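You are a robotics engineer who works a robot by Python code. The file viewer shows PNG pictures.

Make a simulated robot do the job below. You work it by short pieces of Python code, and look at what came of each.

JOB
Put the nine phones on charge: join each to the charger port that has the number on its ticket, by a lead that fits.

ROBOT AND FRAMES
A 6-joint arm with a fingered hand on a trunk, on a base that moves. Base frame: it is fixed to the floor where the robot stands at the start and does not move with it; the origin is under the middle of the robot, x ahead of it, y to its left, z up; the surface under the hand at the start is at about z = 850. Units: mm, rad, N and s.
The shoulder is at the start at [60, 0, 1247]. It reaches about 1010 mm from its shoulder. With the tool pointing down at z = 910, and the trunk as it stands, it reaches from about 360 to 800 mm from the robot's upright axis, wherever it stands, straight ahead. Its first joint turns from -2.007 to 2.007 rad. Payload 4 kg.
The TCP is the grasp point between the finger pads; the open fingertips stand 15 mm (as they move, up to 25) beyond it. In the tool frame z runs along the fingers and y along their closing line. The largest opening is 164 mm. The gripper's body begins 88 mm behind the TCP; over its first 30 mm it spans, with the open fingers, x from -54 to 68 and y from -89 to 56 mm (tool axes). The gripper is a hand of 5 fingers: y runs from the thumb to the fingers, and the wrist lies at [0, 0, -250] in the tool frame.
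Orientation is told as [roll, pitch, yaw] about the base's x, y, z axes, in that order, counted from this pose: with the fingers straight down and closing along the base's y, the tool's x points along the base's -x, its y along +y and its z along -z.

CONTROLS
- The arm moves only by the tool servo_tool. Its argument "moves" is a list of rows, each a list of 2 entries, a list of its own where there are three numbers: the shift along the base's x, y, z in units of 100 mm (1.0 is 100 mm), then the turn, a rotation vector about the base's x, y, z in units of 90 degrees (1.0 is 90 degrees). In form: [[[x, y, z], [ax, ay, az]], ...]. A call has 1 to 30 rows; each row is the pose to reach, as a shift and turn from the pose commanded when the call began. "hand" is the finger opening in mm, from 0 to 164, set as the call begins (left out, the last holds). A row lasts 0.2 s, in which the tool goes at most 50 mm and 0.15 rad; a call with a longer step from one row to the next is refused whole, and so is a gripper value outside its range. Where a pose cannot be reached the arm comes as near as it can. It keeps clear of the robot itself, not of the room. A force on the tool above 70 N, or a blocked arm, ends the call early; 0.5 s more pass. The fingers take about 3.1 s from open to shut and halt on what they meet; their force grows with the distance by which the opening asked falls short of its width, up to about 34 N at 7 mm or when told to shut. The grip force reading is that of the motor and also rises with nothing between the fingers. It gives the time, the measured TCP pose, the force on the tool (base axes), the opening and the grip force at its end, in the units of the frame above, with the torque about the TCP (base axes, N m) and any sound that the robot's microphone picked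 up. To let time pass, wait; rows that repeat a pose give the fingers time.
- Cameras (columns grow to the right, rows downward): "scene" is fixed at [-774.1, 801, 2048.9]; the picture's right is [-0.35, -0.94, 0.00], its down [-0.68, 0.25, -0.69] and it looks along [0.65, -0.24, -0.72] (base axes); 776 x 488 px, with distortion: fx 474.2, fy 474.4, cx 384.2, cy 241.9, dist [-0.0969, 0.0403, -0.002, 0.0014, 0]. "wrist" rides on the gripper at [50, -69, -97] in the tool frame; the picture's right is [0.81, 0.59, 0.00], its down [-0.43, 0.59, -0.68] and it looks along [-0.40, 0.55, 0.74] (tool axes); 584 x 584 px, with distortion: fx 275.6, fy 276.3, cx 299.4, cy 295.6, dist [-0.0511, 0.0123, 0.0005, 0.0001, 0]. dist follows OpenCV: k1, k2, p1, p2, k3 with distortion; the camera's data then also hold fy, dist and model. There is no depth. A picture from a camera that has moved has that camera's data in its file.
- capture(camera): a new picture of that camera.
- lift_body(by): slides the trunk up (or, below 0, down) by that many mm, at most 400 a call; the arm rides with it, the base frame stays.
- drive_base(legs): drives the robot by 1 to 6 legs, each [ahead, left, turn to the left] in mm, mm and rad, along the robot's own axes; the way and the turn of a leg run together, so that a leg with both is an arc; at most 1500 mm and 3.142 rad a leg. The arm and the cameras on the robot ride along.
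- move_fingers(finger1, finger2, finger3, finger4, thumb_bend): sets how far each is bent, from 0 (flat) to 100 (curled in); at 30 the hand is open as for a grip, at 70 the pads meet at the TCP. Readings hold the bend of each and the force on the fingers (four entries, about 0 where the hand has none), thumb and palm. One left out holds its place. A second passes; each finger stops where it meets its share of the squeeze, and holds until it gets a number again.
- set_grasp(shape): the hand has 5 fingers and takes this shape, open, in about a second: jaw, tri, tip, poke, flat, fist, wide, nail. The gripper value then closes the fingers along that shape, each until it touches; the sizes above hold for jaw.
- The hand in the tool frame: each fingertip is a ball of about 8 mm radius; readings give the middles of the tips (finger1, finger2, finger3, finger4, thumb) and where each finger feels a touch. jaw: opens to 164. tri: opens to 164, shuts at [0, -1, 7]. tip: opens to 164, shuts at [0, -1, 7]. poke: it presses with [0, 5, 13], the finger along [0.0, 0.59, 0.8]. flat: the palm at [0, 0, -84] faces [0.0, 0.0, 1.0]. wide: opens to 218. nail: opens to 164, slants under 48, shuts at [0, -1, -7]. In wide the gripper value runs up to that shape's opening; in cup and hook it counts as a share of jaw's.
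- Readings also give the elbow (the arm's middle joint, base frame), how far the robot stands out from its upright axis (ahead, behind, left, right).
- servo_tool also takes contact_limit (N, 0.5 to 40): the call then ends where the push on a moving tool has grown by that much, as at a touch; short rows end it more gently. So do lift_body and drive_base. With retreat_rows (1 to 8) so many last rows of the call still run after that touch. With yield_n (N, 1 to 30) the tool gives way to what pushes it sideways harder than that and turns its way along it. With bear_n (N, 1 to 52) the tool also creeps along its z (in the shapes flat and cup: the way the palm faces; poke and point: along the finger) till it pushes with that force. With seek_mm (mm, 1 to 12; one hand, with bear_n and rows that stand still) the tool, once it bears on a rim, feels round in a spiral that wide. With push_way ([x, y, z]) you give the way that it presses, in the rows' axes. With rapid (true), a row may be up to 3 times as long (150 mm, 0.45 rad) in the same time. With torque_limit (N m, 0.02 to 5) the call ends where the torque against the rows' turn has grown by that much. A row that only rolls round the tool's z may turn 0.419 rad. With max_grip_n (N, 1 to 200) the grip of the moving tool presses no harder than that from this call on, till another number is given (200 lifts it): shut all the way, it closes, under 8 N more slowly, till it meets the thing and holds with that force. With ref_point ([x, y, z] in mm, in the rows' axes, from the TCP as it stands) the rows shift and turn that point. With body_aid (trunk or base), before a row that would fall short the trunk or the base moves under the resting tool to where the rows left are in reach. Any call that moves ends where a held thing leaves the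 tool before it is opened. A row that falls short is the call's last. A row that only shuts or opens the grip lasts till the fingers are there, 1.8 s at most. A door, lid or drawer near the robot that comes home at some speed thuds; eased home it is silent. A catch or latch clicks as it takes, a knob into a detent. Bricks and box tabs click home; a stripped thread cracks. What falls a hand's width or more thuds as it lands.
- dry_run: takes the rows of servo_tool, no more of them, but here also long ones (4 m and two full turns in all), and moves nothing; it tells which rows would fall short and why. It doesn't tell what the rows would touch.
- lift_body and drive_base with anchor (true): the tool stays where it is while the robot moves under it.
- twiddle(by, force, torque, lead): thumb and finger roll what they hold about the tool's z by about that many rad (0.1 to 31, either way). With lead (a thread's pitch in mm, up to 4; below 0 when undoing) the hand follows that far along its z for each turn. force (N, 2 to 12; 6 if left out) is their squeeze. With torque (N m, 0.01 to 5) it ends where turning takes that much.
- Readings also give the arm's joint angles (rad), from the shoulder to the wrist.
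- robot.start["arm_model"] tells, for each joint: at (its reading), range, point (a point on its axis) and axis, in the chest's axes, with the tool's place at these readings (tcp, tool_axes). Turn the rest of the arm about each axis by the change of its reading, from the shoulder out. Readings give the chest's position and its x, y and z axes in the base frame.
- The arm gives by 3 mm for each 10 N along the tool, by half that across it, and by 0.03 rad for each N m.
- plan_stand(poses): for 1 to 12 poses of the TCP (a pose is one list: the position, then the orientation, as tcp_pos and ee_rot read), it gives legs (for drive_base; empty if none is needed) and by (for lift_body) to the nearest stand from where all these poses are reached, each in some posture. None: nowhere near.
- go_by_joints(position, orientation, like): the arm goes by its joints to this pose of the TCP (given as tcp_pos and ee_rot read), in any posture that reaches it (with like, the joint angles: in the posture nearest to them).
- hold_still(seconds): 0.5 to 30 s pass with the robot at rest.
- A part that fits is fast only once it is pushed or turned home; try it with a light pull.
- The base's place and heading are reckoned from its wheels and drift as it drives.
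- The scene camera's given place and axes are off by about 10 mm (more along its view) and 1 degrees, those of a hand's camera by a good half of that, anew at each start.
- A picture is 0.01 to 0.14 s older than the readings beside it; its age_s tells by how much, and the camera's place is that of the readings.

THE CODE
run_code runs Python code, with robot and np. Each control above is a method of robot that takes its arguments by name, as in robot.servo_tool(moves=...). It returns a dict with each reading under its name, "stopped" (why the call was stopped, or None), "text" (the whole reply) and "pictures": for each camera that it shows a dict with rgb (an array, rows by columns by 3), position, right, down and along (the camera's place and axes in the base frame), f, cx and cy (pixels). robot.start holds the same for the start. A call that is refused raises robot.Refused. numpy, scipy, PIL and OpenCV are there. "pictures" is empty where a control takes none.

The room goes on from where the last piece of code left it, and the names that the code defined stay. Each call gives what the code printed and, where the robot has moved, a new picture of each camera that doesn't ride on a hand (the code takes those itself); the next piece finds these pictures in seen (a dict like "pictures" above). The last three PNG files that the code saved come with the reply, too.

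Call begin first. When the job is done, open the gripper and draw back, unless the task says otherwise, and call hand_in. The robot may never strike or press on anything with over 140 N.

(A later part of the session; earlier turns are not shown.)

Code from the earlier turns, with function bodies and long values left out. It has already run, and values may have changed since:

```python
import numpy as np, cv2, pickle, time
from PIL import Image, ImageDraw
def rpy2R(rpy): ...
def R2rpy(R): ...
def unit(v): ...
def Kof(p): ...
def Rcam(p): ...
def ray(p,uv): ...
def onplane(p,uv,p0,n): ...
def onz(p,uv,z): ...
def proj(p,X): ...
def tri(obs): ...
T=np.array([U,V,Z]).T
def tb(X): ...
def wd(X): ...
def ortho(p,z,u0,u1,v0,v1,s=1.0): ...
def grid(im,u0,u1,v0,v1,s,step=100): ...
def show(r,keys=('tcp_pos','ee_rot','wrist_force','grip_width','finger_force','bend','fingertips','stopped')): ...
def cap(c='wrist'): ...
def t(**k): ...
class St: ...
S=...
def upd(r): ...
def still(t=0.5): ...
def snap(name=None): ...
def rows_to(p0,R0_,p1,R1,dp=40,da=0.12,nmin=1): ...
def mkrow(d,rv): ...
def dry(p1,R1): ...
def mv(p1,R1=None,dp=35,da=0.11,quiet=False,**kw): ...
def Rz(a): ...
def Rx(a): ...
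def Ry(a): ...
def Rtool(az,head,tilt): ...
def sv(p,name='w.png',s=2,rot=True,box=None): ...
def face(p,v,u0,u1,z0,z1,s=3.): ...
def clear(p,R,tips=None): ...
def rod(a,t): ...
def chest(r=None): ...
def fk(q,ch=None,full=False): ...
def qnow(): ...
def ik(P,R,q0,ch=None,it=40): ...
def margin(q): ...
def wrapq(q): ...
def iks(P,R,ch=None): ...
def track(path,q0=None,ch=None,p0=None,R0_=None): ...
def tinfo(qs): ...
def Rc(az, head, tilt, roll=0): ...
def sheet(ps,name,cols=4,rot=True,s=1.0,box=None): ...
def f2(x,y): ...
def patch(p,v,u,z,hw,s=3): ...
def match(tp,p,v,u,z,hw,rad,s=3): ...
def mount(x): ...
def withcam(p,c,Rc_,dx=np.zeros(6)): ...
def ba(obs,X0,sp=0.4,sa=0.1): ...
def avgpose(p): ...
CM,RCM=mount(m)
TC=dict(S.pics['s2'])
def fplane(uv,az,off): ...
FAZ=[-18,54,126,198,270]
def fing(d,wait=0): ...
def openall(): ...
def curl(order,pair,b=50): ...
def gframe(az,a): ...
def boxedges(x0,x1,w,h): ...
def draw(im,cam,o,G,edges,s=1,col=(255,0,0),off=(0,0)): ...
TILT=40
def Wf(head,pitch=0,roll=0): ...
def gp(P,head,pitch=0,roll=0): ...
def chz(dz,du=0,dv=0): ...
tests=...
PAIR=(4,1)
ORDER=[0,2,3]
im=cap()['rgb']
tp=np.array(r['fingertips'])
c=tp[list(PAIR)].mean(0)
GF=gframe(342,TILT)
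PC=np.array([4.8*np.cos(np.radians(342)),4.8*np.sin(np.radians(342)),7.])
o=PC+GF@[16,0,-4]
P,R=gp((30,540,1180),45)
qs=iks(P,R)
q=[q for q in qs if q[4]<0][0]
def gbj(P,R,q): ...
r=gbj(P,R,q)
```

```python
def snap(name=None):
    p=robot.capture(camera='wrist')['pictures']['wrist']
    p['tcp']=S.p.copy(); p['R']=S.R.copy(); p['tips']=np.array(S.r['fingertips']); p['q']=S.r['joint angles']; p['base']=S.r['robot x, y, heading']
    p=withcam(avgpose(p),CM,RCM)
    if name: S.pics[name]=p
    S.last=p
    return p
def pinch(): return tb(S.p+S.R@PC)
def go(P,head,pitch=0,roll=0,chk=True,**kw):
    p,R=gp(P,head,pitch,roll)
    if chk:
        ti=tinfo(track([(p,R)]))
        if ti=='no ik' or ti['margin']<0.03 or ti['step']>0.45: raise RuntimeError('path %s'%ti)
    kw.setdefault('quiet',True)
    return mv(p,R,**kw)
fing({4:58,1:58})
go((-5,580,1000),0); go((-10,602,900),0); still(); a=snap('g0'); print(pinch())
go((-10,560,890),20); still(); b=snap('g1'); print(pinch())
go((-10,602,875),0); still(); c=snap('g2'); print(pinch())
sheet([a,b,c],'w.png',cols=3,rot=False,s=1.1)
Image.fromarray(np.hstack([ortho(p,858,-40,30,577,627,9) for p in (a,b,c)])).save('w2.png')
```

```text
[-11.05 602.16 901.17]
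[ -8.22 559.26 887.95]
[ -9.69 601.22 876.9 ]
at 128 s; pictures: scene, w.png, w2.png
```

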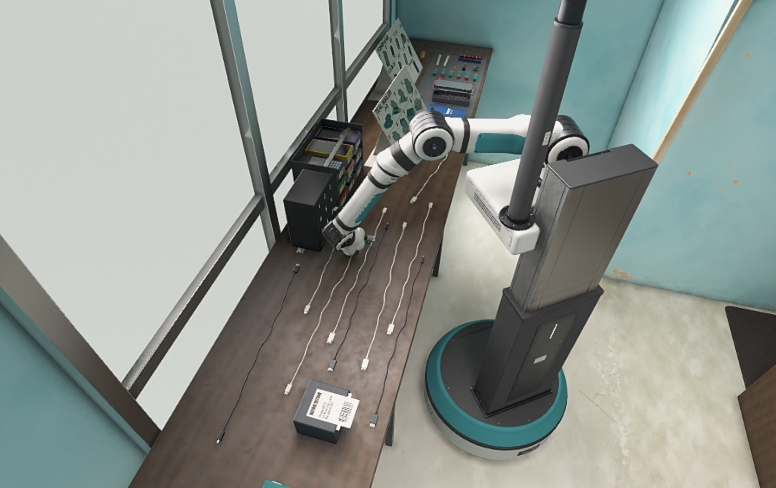

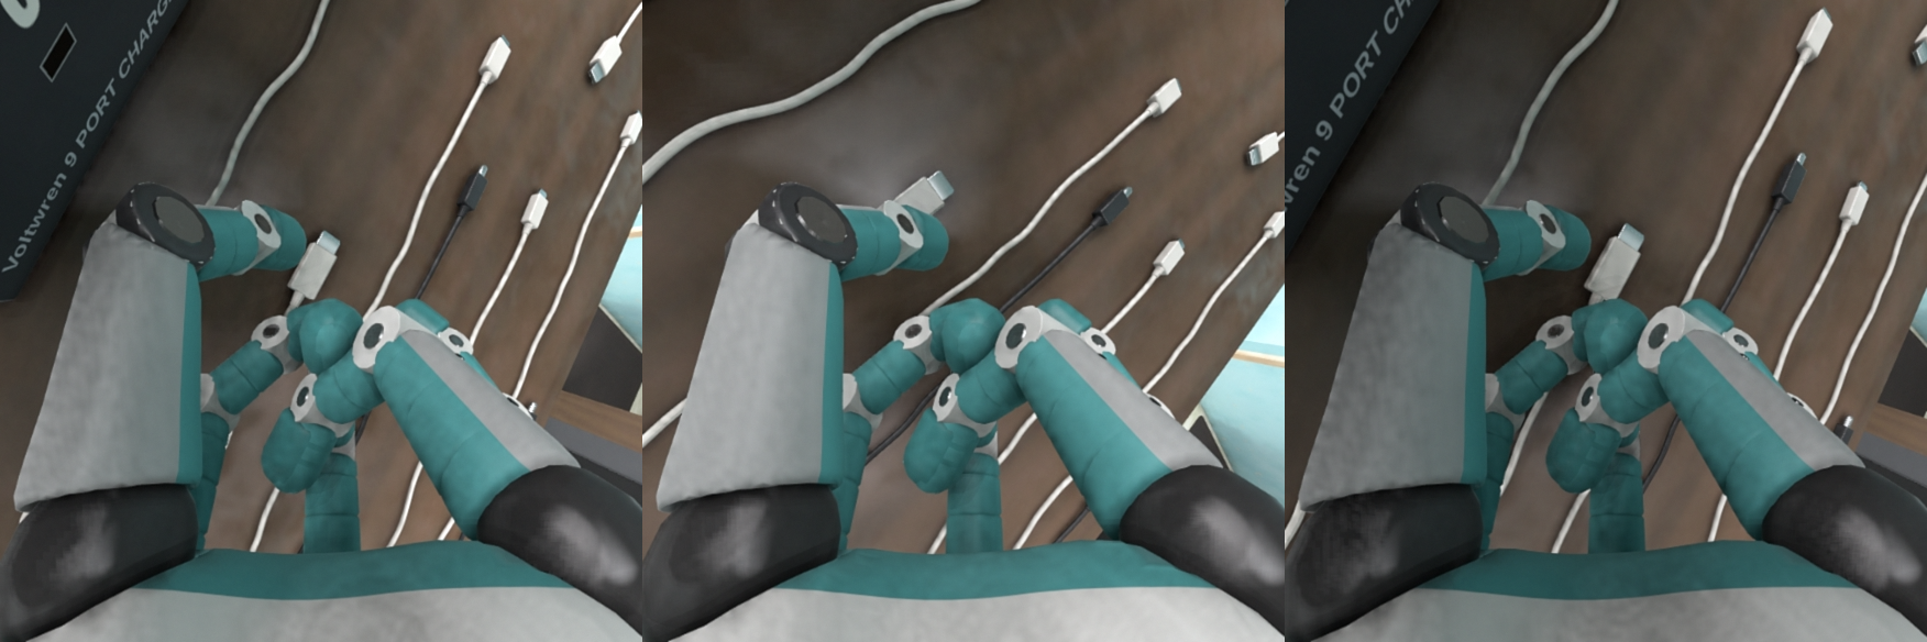

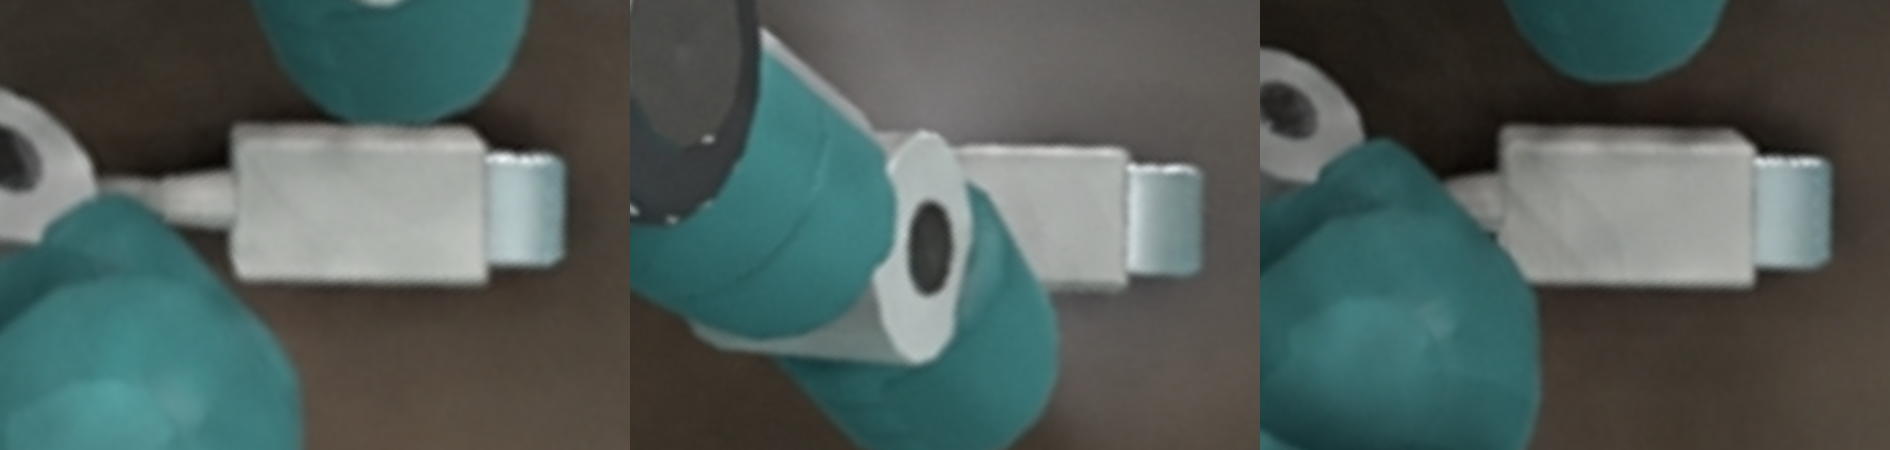

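```python
lib5=r'''
from scipy.ndimage import map_coordinates, gaussian_filter
from scipy.optimize import least_squares
def gray(p):
    if 'g' not in p:
        im=p['rgb'].astype(np.float32); p['g']=np.dstack([gaussian_filter(im[...,k],0.6) for k in range(3)])
        R_,G_,B_=[p['g'][...,k] for k in range(3)]
        p['teal']=cv2.dilate(((G_>R_*1.45+4)&(B_>R_*1.35+2)).astype(np.uint8),np.ones((3,3)))
    return p['g']
def inbox(o,d,lo,hi):
    # ray from points o toward camera d (n,3) hits box?
    with np.errstate(divide='ignore',invalid='ignore'):
        t1=(lo-o)/d;t2=(hi-o)/d
    tn=np.minimum(t1,t2).max(1);tf=np.maximum(t1,t2).min(1)
    return (tf>tn+0.15)&(tf>0.3)
def parts(D): return [(np.array([-D[0],-D[1]/2,-D[2]/2]),np.array([0,D[1]/2,D[2]/2])),(np.array([0,-D[4]/2,-D[5]/2]),np.array([D[3],D[4]/2,D[5]/2]))]
def samples(D,cam,rnd=False,step=1.0):
    """list of (part, unit coords a, axis, silhouette) for camera position cam in the plug frame"""
    out=[];P=parts(D)
    for k,(lo,hi) in enumerate(P):
        if k==1 and rnd:
            for sg in(-1,1):
                for t in np.arange(0.2,0.76,0.1): out.append((2,np.array([t,sg,0]),0,True))
            continue
        for ax in range(3):
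            a1,a2=[i for i in range(3) if i!=ax]
            for s1 in(0,1):
                for s2 in(0,1):
                    v1=cam[a1]>hi[a1] if s1 else cam[a1]<lo[a1]; v2=cam[a2]>hi[a2] if s2 else cam[a2]<lo[a2]
                    if v1==v2: continue
                    if k==1 and a1==0 and s1==0: continue
                    Ln=hi[ax]-lo[ax]; n=int((Ln-2.4)/step)+1
                    for t in np.linspace(1.2/Ln,1-1.2/Ln,max(n,1)):
                        a=np.zeros(3);a[ax]=t;a[a1]=s1;a[a2]=s2; out.append((k,a,ax,True))
    X=spts(D,out,cam); d=cam-X; d/=np.linalg.norm(d,axis=1)[:,None]
    ks=np.array([o[0] for o in out]); ok=np.ones(len(out),bool)
    ok&=~((ks>0)&inbox(X,d,P[0][0]-0.3,P[0][1]+0.3))
    ok&=~((ks==0)&inbox(X,d,P[1][0]-.3,P[1][1]+.3))
    sr=(np.array([-D[0]-9,-3.5,-3.5]),np.array([-D[0],3.5,3.5]))
    ok&=~inbox(X,d,*sr)&~inbox(X,-d,*sr)
    return [o for o,k in zip(out,ok) if k]
def spts(D,sm,cam):
    P=parts(D); n=np.cross([1,0,0],cam); n/=np.linalg.norm(n)
    return np.array([P[k][0]+a*(P[k][1]-P[k][0]) if k<2 else np.array([a[0]*D[3],0,0])+a[1]*n*D[4]/2 for k,a,ax,s in sm])
def findedges(p,o,G,D,rad,rnd=False,thr=4,use=None):
    cam=G.T@(p['position']-o); sm=samples(D,cam,rnd)
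    if use is not None: sm=[s for s in sm if use(s)]
    X=spts(D,sm,cam); uv=proj(p,o+X@G.T); tg=proj(p,o+(X+np.eye(3)[[s[2] for s in sm]]*0.3)@G.T)-uv
    tg/=np.linalg.norm(tg,axis=1)[:,None]; nr=np.c_[-tg[:,1],tg[:,0]]
    g=gray(p); ts=np.arange(-rad-0.75,rad+0.76,0.25)
    Q=uv[:,None]+nr[:,None]*ts[None,:,None]
    I=np.stack([np.mean([map_coordinates(g[...,k],[Q[...,1]+e*tg[:,1:2],Q[...,0]+e*tg[:,0:1]],order=1,mode='nearest') for e in(-.8,0,.8)],0) for k in range(3)],-1)
    te=map_coordinates(p['teal'],[Q[...,1],Q[...,0]],order=0,mode='constant',cval=1)
    dI=np.linalg.norm(I[:,4:]-I[:,:-4],axis=-1)/np.sqrt(3); tt=ts[2:-2]
    res=[]
    for i in range(len(sm)):
        w=dI[i]*np.exp(-0.5*(tt/(rad*1.2))**2); j=w[1:-1].argmax()+1
        while 0<j<len(tt)-1 and max(dI[i,j-1],dI[i,j+1])>dI[i,j]: j+=1 if dI[i,j+1]>dI[i,j-1] else -1
        if j in(0,len(tt)-1) or dI[i,j]<thr or te[i,max(0,j-1):j+6].any(): continue
        a,b,c=dI[i,j-1:j+2]; t=tt[j]+0.25*0.5*(a-c)/(a-2*b+c-1e-9)
        res.append((sm[i],uv[i]+nr[i]*t,nr[i],min(1,b/12)))
    return res
def eres(p,o,G,D,E):
    if not E: return np.zeros(0)
    cam=G.T@(p['position']-o); uv=proj(p,o+spts(D,[e[0] for e in E],cam)@G.T)
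    return ((uv-np.array([e[1] for e in E]))*np.array([e[2] for e in E])).sum(1)*np.array([e[3] for e in E])
def pose6(x): return wd(x[:3]),Wf(x[3],x[4],x[5])
def fitplug(ps,x0,D,sig,Dsig=None,rads=(5,3,2,1.5),rnd=False,f=pose6,use=None):
    x0=np.array(x0,float);D0=np.array(D,float);sig=np.array(sig,float);Ds=np.zeros(6) if Dsig is None else np.array(Dsig,float)
    sg=np.r_[sig,Ds]; fr=sg>0; y=np.zeros(fr.sum())
    def un(y):
        z=np.r_[x0,D0]; z[fr]+=y; return z[:6],z[6:]
    for rad in rads:
        x,Dc=un(y); Es=[findedges(p,*f(x),Dc,rad,rnd,use=use) for p in ps]
        def res(y):
            x,Dc=un(y); r=np.concatenate([eres(p,*f(x),Dc,E) for p,E in zip(ps,Es)])/0.5
            c=max(0.6,rad/2.5); r=np.sign(r)*c*np.sqrt(np.log1p((r/c)**2))
            return np.r_[r,y/sg[fr]]
        s=least_squares(res,y,diff_step=None,x_scale=1.0); y=s.x
    x,Dc=un(y); rr=np.concatenate([eres(p,*f(x),Dc,E) for p,E in zip(ps,Es)])
    sd=np.zeros(12); sd[fr]=np.sqrt(np.diag(np.linalg.inv(s.jac.T@s.jac)))
    return dict(x=x,D=Dc,n=len(rr),med=float(np.median(np.abs(rr))) if len(rr) else 9,sd=sd,E=Es)
def crop(p,o,G,D,E=None,hw=50,s=6,extra=None,rnd=False):
    c=proj(p,o+G@[-D[0]/3,0,0])[0].round().astype(int); off=c-hw
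    im=cv2.warpAffine(p['rgb'],np.array([[s,0,(-off[0]+.5)*s-.5],[0,s,(-off[1]+.5)*s-.5]],float),(2*hw*s,2*hw*s),flags=cv2.INTER_CUBIC)
    mx=np.percentile(im,99.5); im=np.clip((im/max(mx,60))**0.8*250,0,255).astype(np.uint8)
    cam=G.T@(p['position']-o); sm=samples(D,cam,rnd,1.5)
    for q in proj(p,o+spts(D,sm,cam)@G.T): cv2.circle(im,tuple((((q-off+.5)*s-.5)).round().astype(int)),1,(255,0,0),-1)
    if E:
        for e in E: cv2.circle(im,tuple((((e[1]-off+.5)*s-.5)).round().astype(int)),1,(0,0,255),-1)
    if extra is not None: draw(im,p,*extra,s=s,col=(255,255,0),off=off)
    return im
'''
open('lib5.py','w').write(lib5); exec(lib5)
ps=[S.pics[k] for k in ('s2','s3','c3','c4','c5','c6','c7','c8','c9')]
fa=fitplug(ps,[14,603,854,0,0,0],[28,16,8,10,12,4.5],[3,3,3,3,0,0],[2,2,2,2,2,1],rads=(3,2,1.5,1.5))
print({k:v for k,v in fa.items() if k!='E'})
sheet([crop(p,*pose6(fa['x']),fa['D'],E,40,5) for p,E in zip(ps,fa['E'])],'w.png',cols=5)
ps=[S.pics[k] for k in ('s3','c0','c1','c2','c3','c4','c9','c10')]
fc=fitplug(ps,[200,559,853,0,0,0],[24,12.4,6.5,7,8.3,2.5],[3,3,3,3,0,0],[2,2,2,2,2,1],rads=(4,3,2,1.5,1.5))
print({k:v for k,v in fc.items() if k!='E'})
sheet([crop(p,*pose6(fc['x']),fc['D'],E,40,5) for p,E in zip(ps,fc['E'])],'w2.png',cols=4)
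ps=[S.pics[k] for k in ('s2','s3','c1','c2','c3','c4','c5','c9')]
fb=fitplug(ps,[115,530,854,0,0,0],[24,11,8,10,5.5,5.5],[3,3,3,3,0,0],[2,2,2,0,2,0],rads=(4,3,2,1.5,1.5),rnd=True)
print({k:v for k,v in fb.items() if k!='E'})
sheet([crop(p,*pose6(fb['x']),fb['D'],E,40,5,rnd=True) for p,E in zip(ps,fb['E'])],'w3.png',cols=4)
```

```text
{'x': array([ 14.21, 603.46, 854.61,  -1.17,   0.  ,   0.  ]), 'D': array([27.43, 15.51,  7.32,  8.86, 12.34,  4.09]), 'n': 791, 'med': 0.1489718018487951, 'sd': array([0.07, 0.09, 0.12, 0.15, 0.  , 0.  , 0.1 , 0.17, 0.24, 0.1 , 0.35, 0.49])}
{'x': array([200.75, 559.58, 854.54,   0.93,   0.  ,   0.  ]), 'D': array([23.44, 11.98,  6.9 ,  6.65,  7.66,  0.9 ]), 'n': 584, 'med': 0.17675844720767647, 'sd': array([0.05, 0.07, 0.1 , 0.17, 0.  , 0.  , 0.1 , 0.12, 0.22, 0.11, 0.31, 0.53])}
{'x': array([116.28, 529.87, 854.93,   1.27,   0.  ,   0.  ]), 'D': array([23.68,  9.73,  7.89, 10.  ,  5.28,  5.5 ]), 'n': 533, 'med': 0.24868522072406743, 'sd': array([0.09, 0.06, 0.15, 0.13, 0.  , 0.  , 0.15, 0.1 , 0.27, 0.  , 0.1 , 0.  ])}
at 128 s; pictures: w.png, w2.png, w3.png
```

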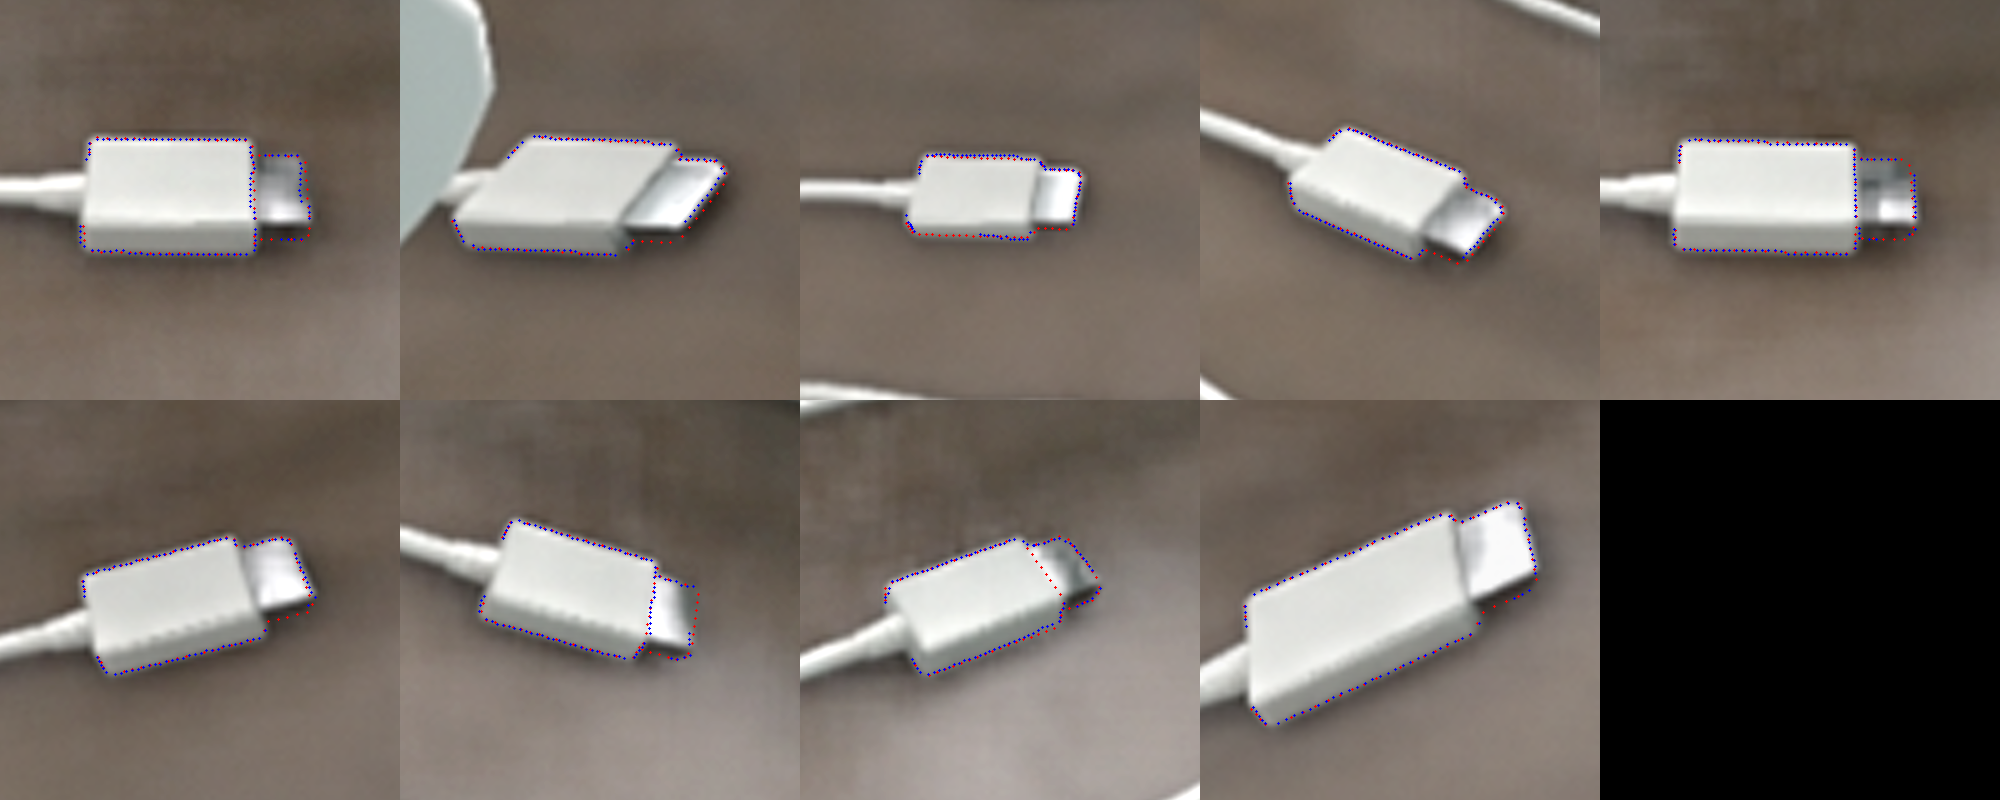

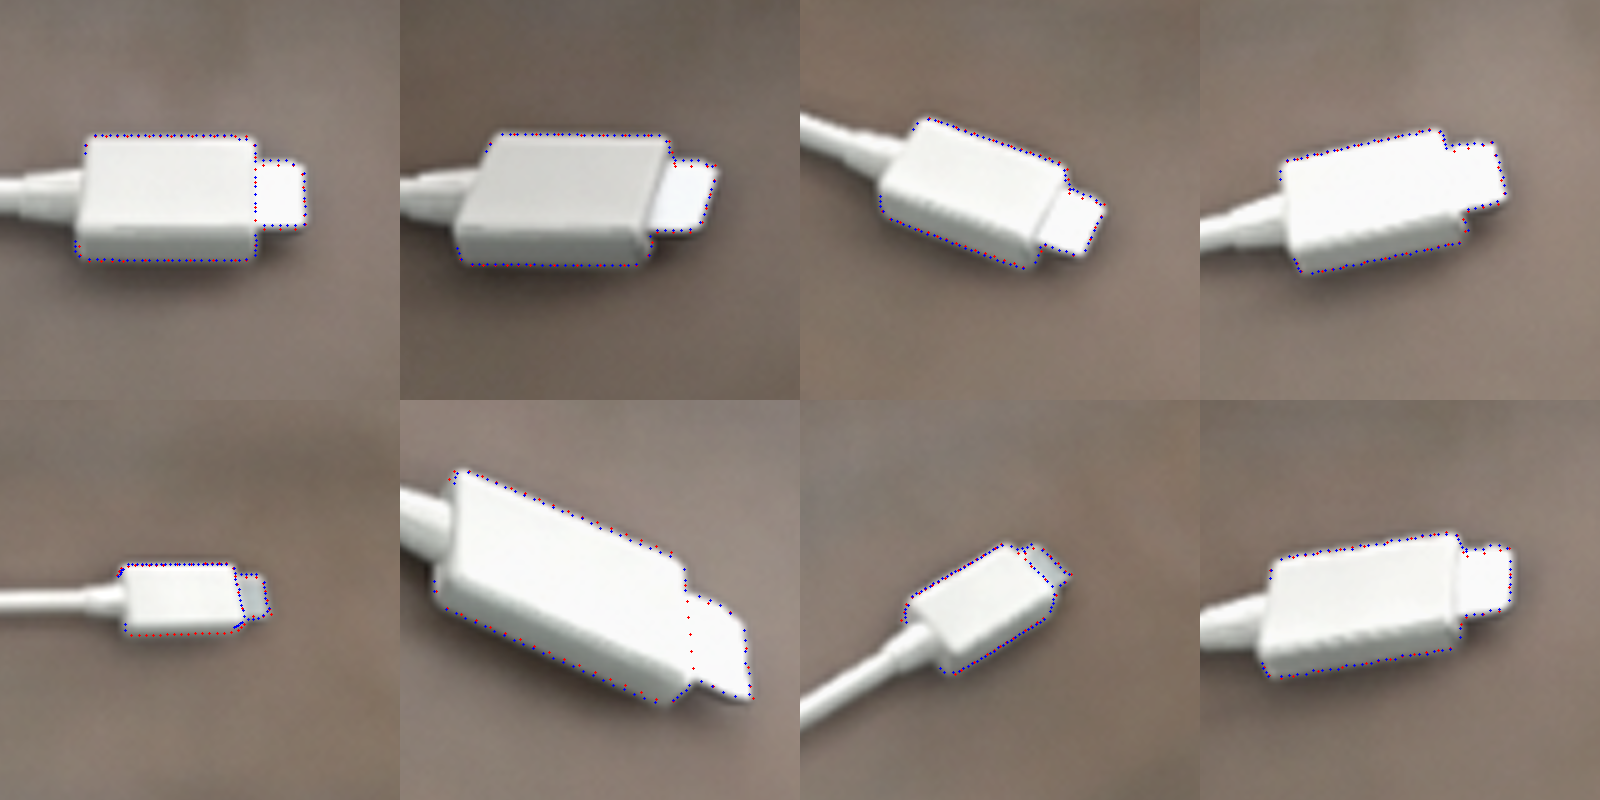

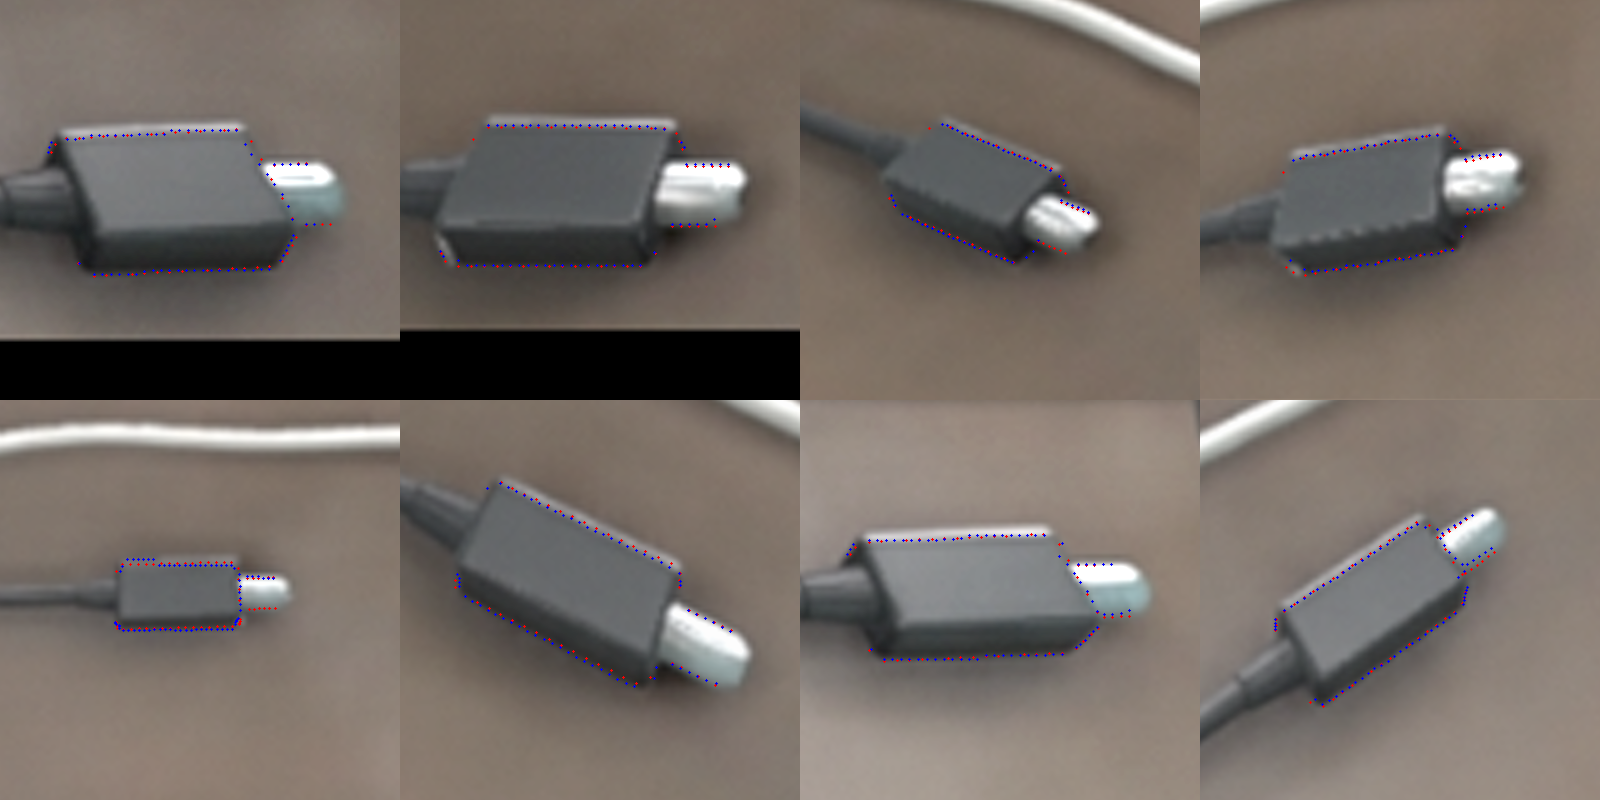

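```python
def rel(d,n=1,rv=(0,0,0),hold=0,**kw):
    d=wd(d); rv=wd(rv)
    rows=[mkrow(d*k/n,rv*k/n) for k in range(1,n+1)]; rows+=[rows[-1]]*hold
    return upd(robot.servo_tool(moves=rows,**kw))
def tipsw(): return tb(S.p+np.array(S.r['fingertips'])@S.R.T)
def st(tag=''):
    r=S.r; print(tag,'pinch',pinch(),'F',tb(r.get('mean force',r['wrist_force'])),'ff',r['finger forces'],'bend',r['bend'],'stop',r['stopped'], r.get('sound',''))
fing({4:61,1:61}); 
go((-3,603.5,868),0); still(); st(); print(tipsw())
r=rel((0,0,-14),14,contact_limit=2); st(); print(r['text']); still(); st(); print(tipsw())
p=snap('g3'); sv(p,rot=False)
```

```text
pinch [ -2.75 603.89 866.02] F [ 0.35  0.06 -0.26] ff [0.0, 0.1, 0.0, 0.1, 0.0, 0.0] bend [100.0, 61.0, 91.0, 81.0, 62.0] stop None 
[[-64.19 603.18 894.77]
 [ -0.39 579.29 867.42]
 [-21.79 614.31 899.14]
 [-17.35 604.96 880.79]
 [ -2.4  626.43 868.96]]
 pinch [ -3.27 604.63 857.13] F [0.13 0.34 2.3 ] ff [0.1, 2.7, 0.0, 0.1, 0.1, 0.0] bend [100.0, 61.0, 91.0, 81.0, 62.0] stop stopped in row 13: the force on the tool changed by as much as was asked; the commanded pose now lies on the row's line, as far along as the tool got 
time: 133.1
tcp_pos: [346.2, 495.8, 859.4]
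ee_rot: [-0.254, 0.659, 2.115]
wrist_force: [0.3, 0.2, 2.3]
ft_torque: [-0.07, -0.02, 0.01]
grip_width: 55.5
finger_force: 1.0
shape: fingers
bend: [100.0, 61.0, 91.0, 81.0, 62.0]
finger forces: [0.1, 2.7, 0.0, 0.1, 0.1, 0.0]
fingertips: [[-22.5, 7.9, -54.5], [14.7, 21.1, 7.4], [7.7, -13.5, -30.6], [2.6, -2.0, -13.7], [0.0, -23.4, 5.0]]
touch: [-, [11.5, 23.8, 16.3], -, -, -]
joint angles: [-1.312, 1.393, 0.0, 1.173, 2.365, -1.026, 1.25]
elbow: [150.2, 343.1, 1374.6]
joints allow a turn about the tool's z of: [1.745, -4.189]
trunk travel left (down, up): [-875.0, 115.0]
robot x, y, heading: [0.2, -3.9, -0.004]
stands out: [385.0, 308.0, 653.0, 308.0]
chest position: [0.7, 4.5, 1347.2]
chest axes: [[1.0, 0.0, -0.0003], [0.0, 1.0, -0.0033], [0.0003, 0.0033, 1.0]]
stopped in row 13: the force on the tool changed by as much as was asked; the commanded pose now lies on the row's line, as far along as the tool got
 pinch [ -3.13 604.62 856.83] F [0.63 0.12 2.35] ff [0.1, 1.9, 0.0, 0.1, 0.0, 0.0] bend [100.0, 61.0, 91.0, 81.0, 62.0] stop None 
[[-64.64 603.75 885.46]
 [ -1.44 579.42 859.46]
 [-22.27 614.99 889.91]
 [-17.77 605.65 871.57]
 [ -1.91 628.85 859.66]]
at 134 s; pictures: scene, w.png
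```

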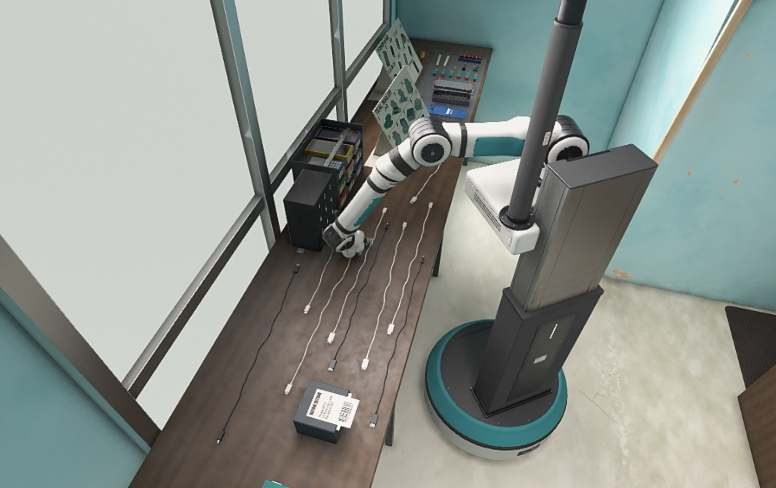

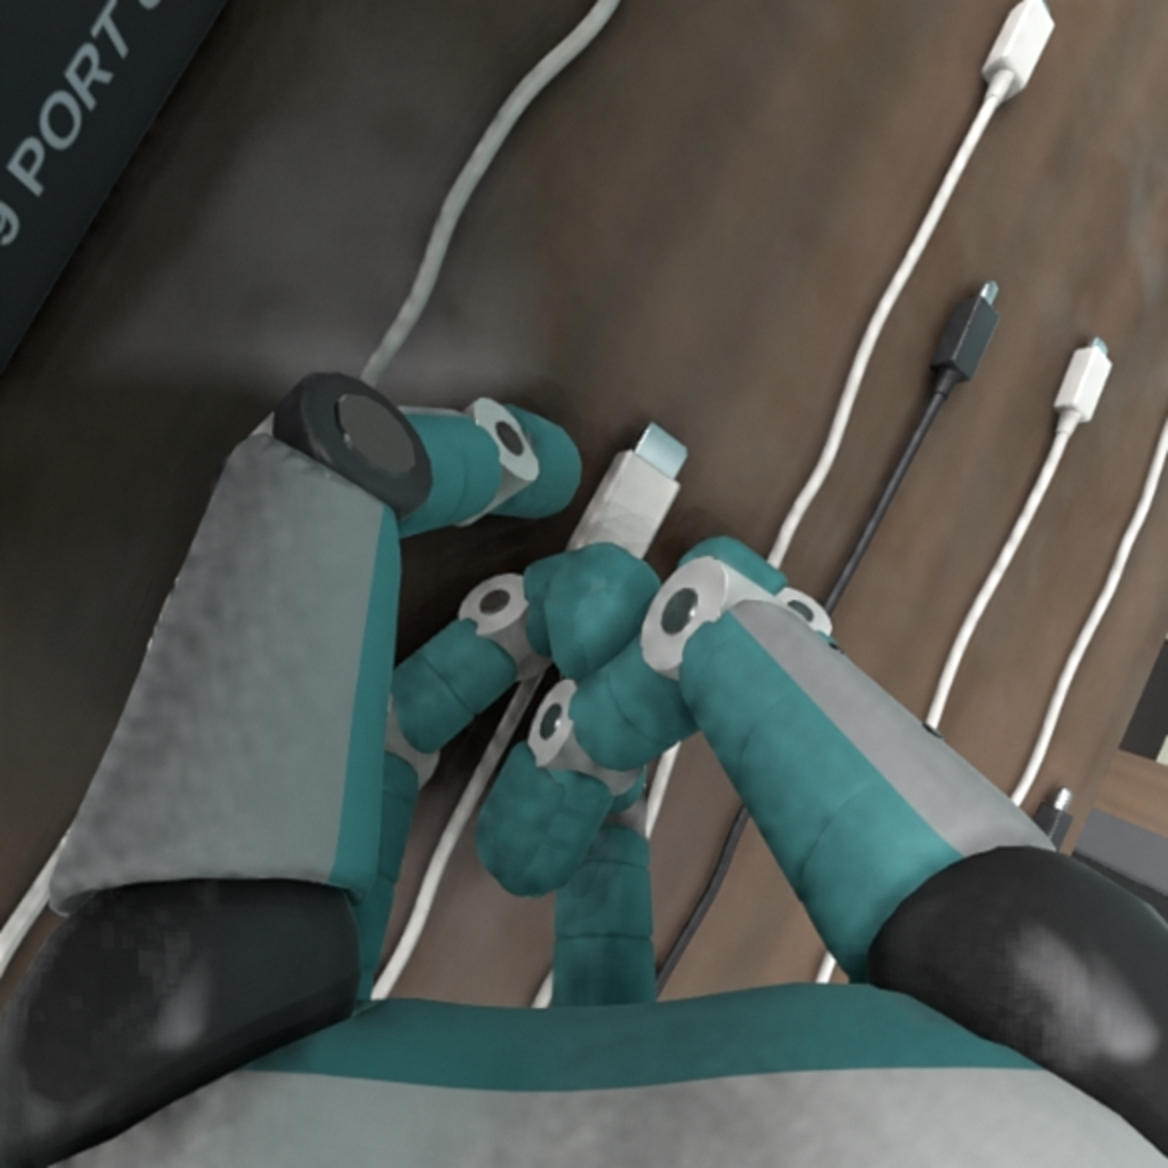

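```python
rel((0,-0.5,1.2),1,hold=1); st()
r=fing({4:65,1:65}); st(); print(r['fingertips'],r.get('touch')); a=snap()
r=fing({4:74,1:74}); st(); print(r['fingertips'],r.get('touch')); still(); st(); b=snap('g4'); print(tipsw())
sheet([a,b],'w.png',cols=2,rot=False,s=4,box=(200,160,420,380))
```

```text
pinch [ -3.66 603.97 859.43] F [0.83 0.73 1.5 ] ff [0.0, 1.4, 0.0, 0.1, 0.0, 0.1] bend [100.0, 61.0, 91.0, 81.0, 62.0] stop None 
 pinch [ -3.71 603.68 859.94] F [-0.18 -0.61  2.64] ff [0.0, 3.1, 0.1, 0.0, 0.4, 0.0] bend [100.0, 64.0, 91.0, 81.0, 70.0] stop None 
[[-22.5, 7.9, -54.5], [11.9, 15.5, 8.3], [7.7, -13.5, -30.6], [2.6, -2.0, -13.7], [-0.3, -10.8, 0.1]] [None, [9.2, 16.0, 16.1], None, None, None]
 pinch [ -4.54 607.92 863.54] F [-0.53  2.55  9.01] ff [0.0, 7.6, 0.0, 0.0, 32.6, 0.0] bend [100.0, 61.0, 91.0, 81.0, 76.0] stop None 
[[-21.3, 9.0, -55.4], [13.8, 19.1, 12.1], [9.5, -11.0, -30.8], [4.5, 1.4, -14.3], [0.3, -0.5, 0.9]] [None, [10.0, 16.1, 12.5], None, None, [0.0, -1.4, 0.0]]
 pinch [ -4.45 608.49 863.84] F [-0.82  5.56 12.77] ff [0.1, 8.1, 0.0, 0.0, 31.5, 0.1] bend [100.0, 60.0, 91.0, 81.0, 79.0] stop None 
[[-65.94 606.08 893.6 ]
 [  0.5  584.95 861.67]
 [-23.01 615.77 897.7 ]
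 [-18.9  605.63 879.5 ]
 [-12.1  607.65 865.23]]
at 137 s; pictures: scene, w.png
```

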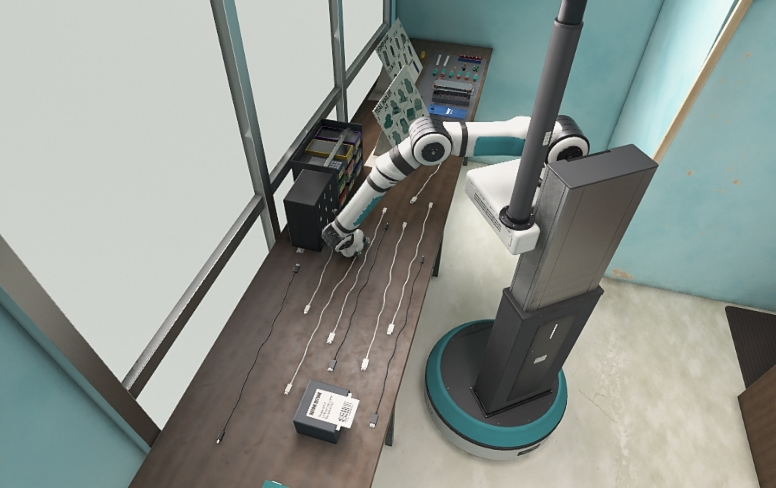

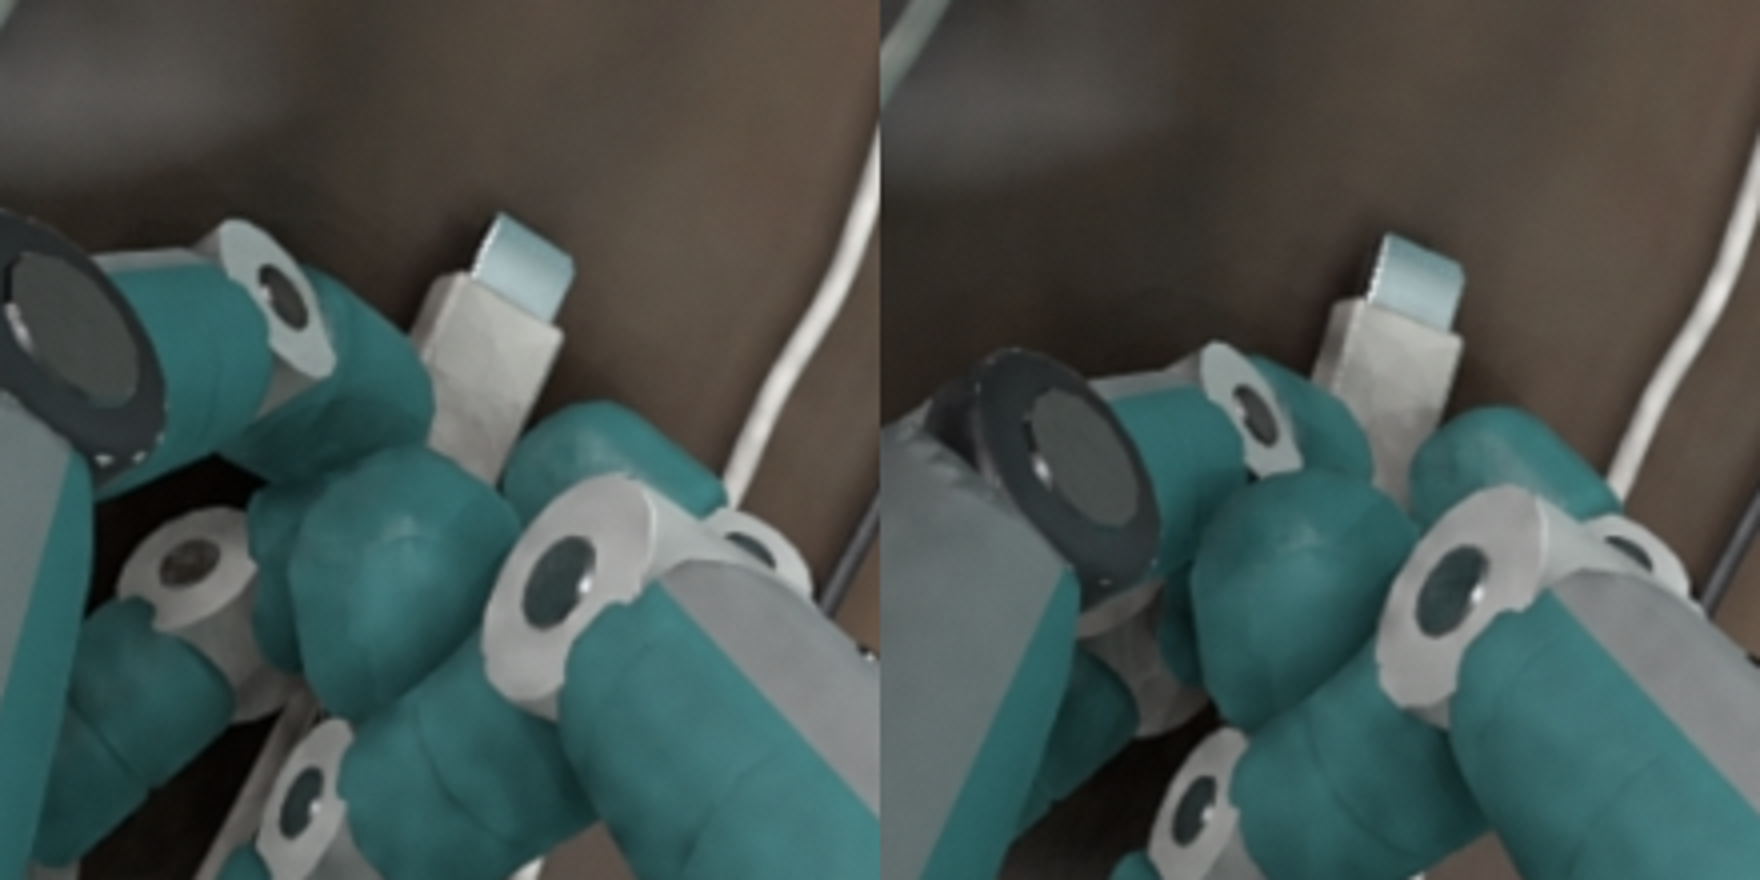

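```python
fing({4:56,1:58}); st(); rel((0,0,30),3); still(); st()
def rz(i): 
    t=np.array(S.r['fingertips'][i]); a=np.radians(FAZ[i]); return np.array([t[0]*np.cos(a)+t[1]*np.sin(a),-t[0]*np.sin(a)+t[1]*np.cos(a),t[2]])
for b in (52,54,56,58,60,61,62,63,64,65,66,68):
    fing({4:b,1:b}); x=(rz(4),rz(1)); still(); print(b,S.r['bend'],x,rz(4),rz(1),S.r['finger forces'])
fing({4:56,1:58})
```

```text
pinch [ -4.35 603.71 859.23] F [-0.94  0.56  5.27] ff [0.1, 4.5, 0.0, 0.0, 0.0, 0.0] bend [100.0, 56.0, 92.0, 82.0, 37.0] stop None 
 pinch [ -3.34 602.83 888.32] F [0.05 0.01 0.1 ] ff [0.0, 0.0, 0.0, 0.0, 0.0, 0.1] bend [100.0, 57.0, 92.0, 82.0, 57.0] stop None 
52 [100.0, 52.0, 92.0, 82.0, 52.0] (array([42.3, -0.3,  5.7]), array([43.84, -0.29,  6.8 ])) [42.7  0.2  5.8] [43.84 -0.29  6.8 ] [0.1, 0.0, 0.1, 0.0, 0.0, 0.1]
54 [100.0, 54.0, 92.0, 82.0, 54.0] (array([39.3,  0.2,  6.3]), array([40.16,  0.01,  6.3 ])) [39.3  0.2  6.3] [40.16  0.01  6.3 ] [0.0, 0.0, 0.0, 0.0, 0.0, 0.1]
56 [100.0, 56.0, 92.0, 82.0, 56.0] (array([35. , -0.4,  6.3]), array([36.71,  0.34,  6.2 ])) [35.  -0.4  6.3] [36.71  0.34  6.2 ] [0.0, 0.1, 0.0, 0.0, 0.1, 0.1]
58 [100.0, 57.0, 92.0, 82.0, 57.0] (array([33.6,  0. ,  6.2]), array([34.15,  0.46,  6.6 ])) [33.6  0.   6.2] [34.15  0.46  6.6 ] [0.1, 0.1, 0.0, 0.0, 0.0, 0.1]
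60 [100.0, 60.0, 92.0, 82.0, 61.0] (array([27.5, -0.3,  5.7]), array([28.7 , -0.54,  7.  ])) [27.5 -0.3  5.7] [28.7  -0.54  7.  ] [0.0, 0.1, 0.0, 0.1, 0.1, 0.1]
61 [100.0, 61.0, 92.0, 82.0, 62.0] (array([24.9, -0.4,  5.5]), array([26.87, -0.75,  6.5 ])) [24.9 -0.4  5.5] [26.87 -0.75  6.5 ] [0.1, 0.0, 0.0, 0.0, 0.1, 0.0]
62 [100.0, 62.0, 92.0, 82.0, 63.0] (array([22.8,  0.1,  6. ]), array([25.03, -0.6 ,  6.3 ])) [22.8  0.1  6. ] [25.03 -0.6   6.3 ] [0.0, 0.0, 0.1, 0.1, 0.0, 0.0]
63 [100.0, 63.0, 92.0, 82.0, 64.0] (array([20.9,  0.3,  5.6]), array([22.14,  0.14,  7.8 ])) [20.9  0.3  5.6] [22.14  0.14  7.8 ] [0.0, 0.1, 0.0, 0.0, 0.0, 0.1]
64 [100.0, 64.0, 92.0, 82.0, 65.0] (array([18.8, -0.2,  6. ]), array([20.22, -0.27,  6.7 ])) [18.8 -0.2  6. ] [20.22 -0.27  6.7 ] [0.0, 0.0, 0.1, 0.0, 0.0, 0.1]
65 [100.0, 65.0, 92.0, 82.0, 68.0] (array([16.2, -0.3,  5.7]), array([18.5 , -0.28,  6.4 ])) [16.2 -0.3  5.7] [18.5  -0.28  6.4 ] [0.0, 0.1, 0.1, 0.0, 0.1, 0.0]
66 [100.0, 66.0, 92.0, 82.0, 69.0] (array([13.6,  0.1,  5.8]), array([15.71, -0.7 ,  7.1 ])) [13.6  0.1  5.8] [15.71 -0.7   7.1 ] [0.0, 0.0, 0.0, 0.0, 0.0, 0.1]
68 [100.0, 68.0, 92.0, 82.0, 70.0] (array([10. ,  0. ,  5.9]), array([12.12, -0.34,  7.1 ])) [10.   0.   5.9] [12.12 -0.34  7.1 ] [0.1, 0.1, 0.1, 0.0, 0.0, 0.0]
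at 158 s; pictures: scene
```

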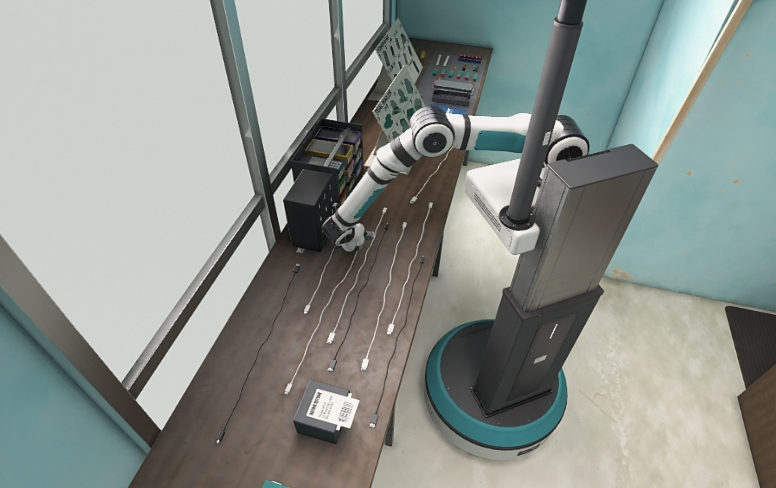

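```python
DA=np.array([27.5,15.6,7.4,8.9,12,4.2]); DC=np.array([23.5,12,6.9,6.7,7.8,1.8]); DB=np.array([23.6,10.2,8.2,10,5.3,5.3])
ZT=850.7
still(); p=snap()
def prf(f): print('x',f['x'],'sd',f['sd'][:6],'n',f['n'],'med %.2f'%f['med'])
f=fitplug([p],[14,603,854.6,5,0,0],DA,[5,5,0,10,0,0],rads=(8,5,3,2,1.5)); prf(f)
sheet([crop(p,*pose6(f['x']),DA,f['E'][0])],'w.png',cols=1,rot=False)
```

```text
x [ 15.13 596.02 854.6    3.32   0.     0.  ] sd [0.09 0.07 0.   0.33 0.   0.  ] n 81 med 0.14
at 158 s; pictures: scene, w.png
```

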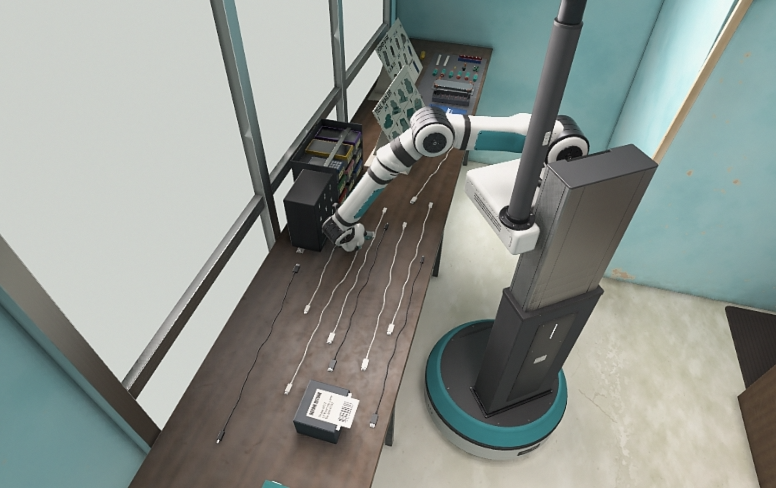

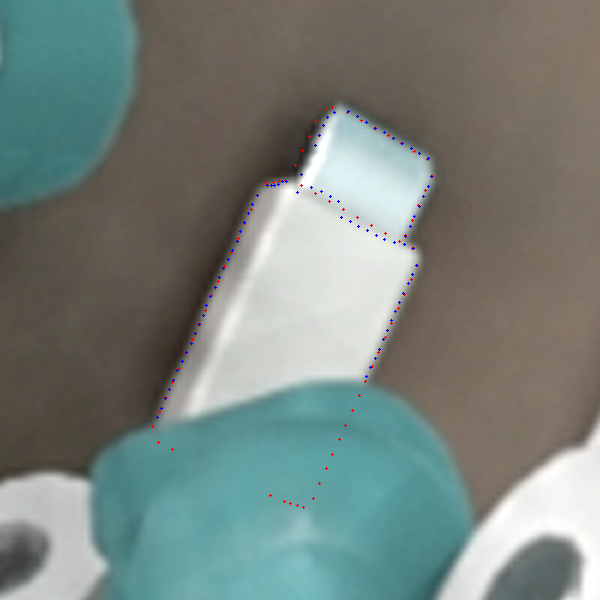

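```python
_snap0=snap
def snap(name=None):
    p=_snap0(name); S.p=p['tcp'].copy(); S.R=p['R'].copy(); return p
def pinchpt(x,back,z):
    h=np.radians(x[3]); return np.array([x[0]-back*np.cos(h),x[1]-back*np.sin(h),z])
def Fm(t=0.5):
    r=still(t); return tb(r['mean force'])
fing({4:62,1:63})
x=f['x']; go(pinchpt(x,17,869),x[3]); still(); p=snap(); f=fitplug([p],x,DA,[3,3,0,5,0,0]); prf(f); x=f['x']
go(pinchpt(x,17,863),x[3]); st()
rel((0,0,-7),14,contact_limit=1.2); st(); print(Fm(),S.r['finger forces'])
for k in range(5):
    rel((0,0,0.4),1,hold=1); F=Fm(); st()
    if max(S.r['finger forces'])<0.3: break
print(tipsw())
a=snap()
```

```text
x [ 14.37 597.18 854.6    3.37   0.     0.  ] sd [0.07 0.07 0.   0.29 0.   0.  ] n 68 med 0.14
 pinch [ -2.41 595.74 862.93] F [-1.01 -0.48 -0.5 ] ff [0.0, 0.0, 0.0, 0.0, 0.1, 0.0] bend [100.0, 63.0, 92.0, 82.0, 63.0] stop None 
 pinch [ -2.32 596.8  860.03] F [-0.84  0.13 -0.1 ] ff [0.0, 0.0, 0.0, 0.0, 0.0, 0.0] bend [100.0, 63.0, 92.0, 82.0, 63.0] stop stopped in row 11: the force on the tool changed by as much as was asked; the commanded pose now lies on the row's line, as far along as the tool got 
[-0.03 -0.23 -0.13] [0.0, 0.1, 0.1, 0.0, 0.0, 0.2]
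 pinch [ -2.32 596.8  860.13] F [0.08 0.01 0.13] ff [0.1, 0.0, 0.1, 0.0, 0.1, 0.1] bend [100.0, 63.0, 92.0, 82.0, 63.0] stop None 
[[-64.09 591.35 890.7 ]
 [  0.98 575.58 862.48]
 [-21.96 604.12 894.89]
 [-15.99 596.24 876.32]
 [ -2.29 618.68 862.3 ]]
at 165 s; pictures: scene
```

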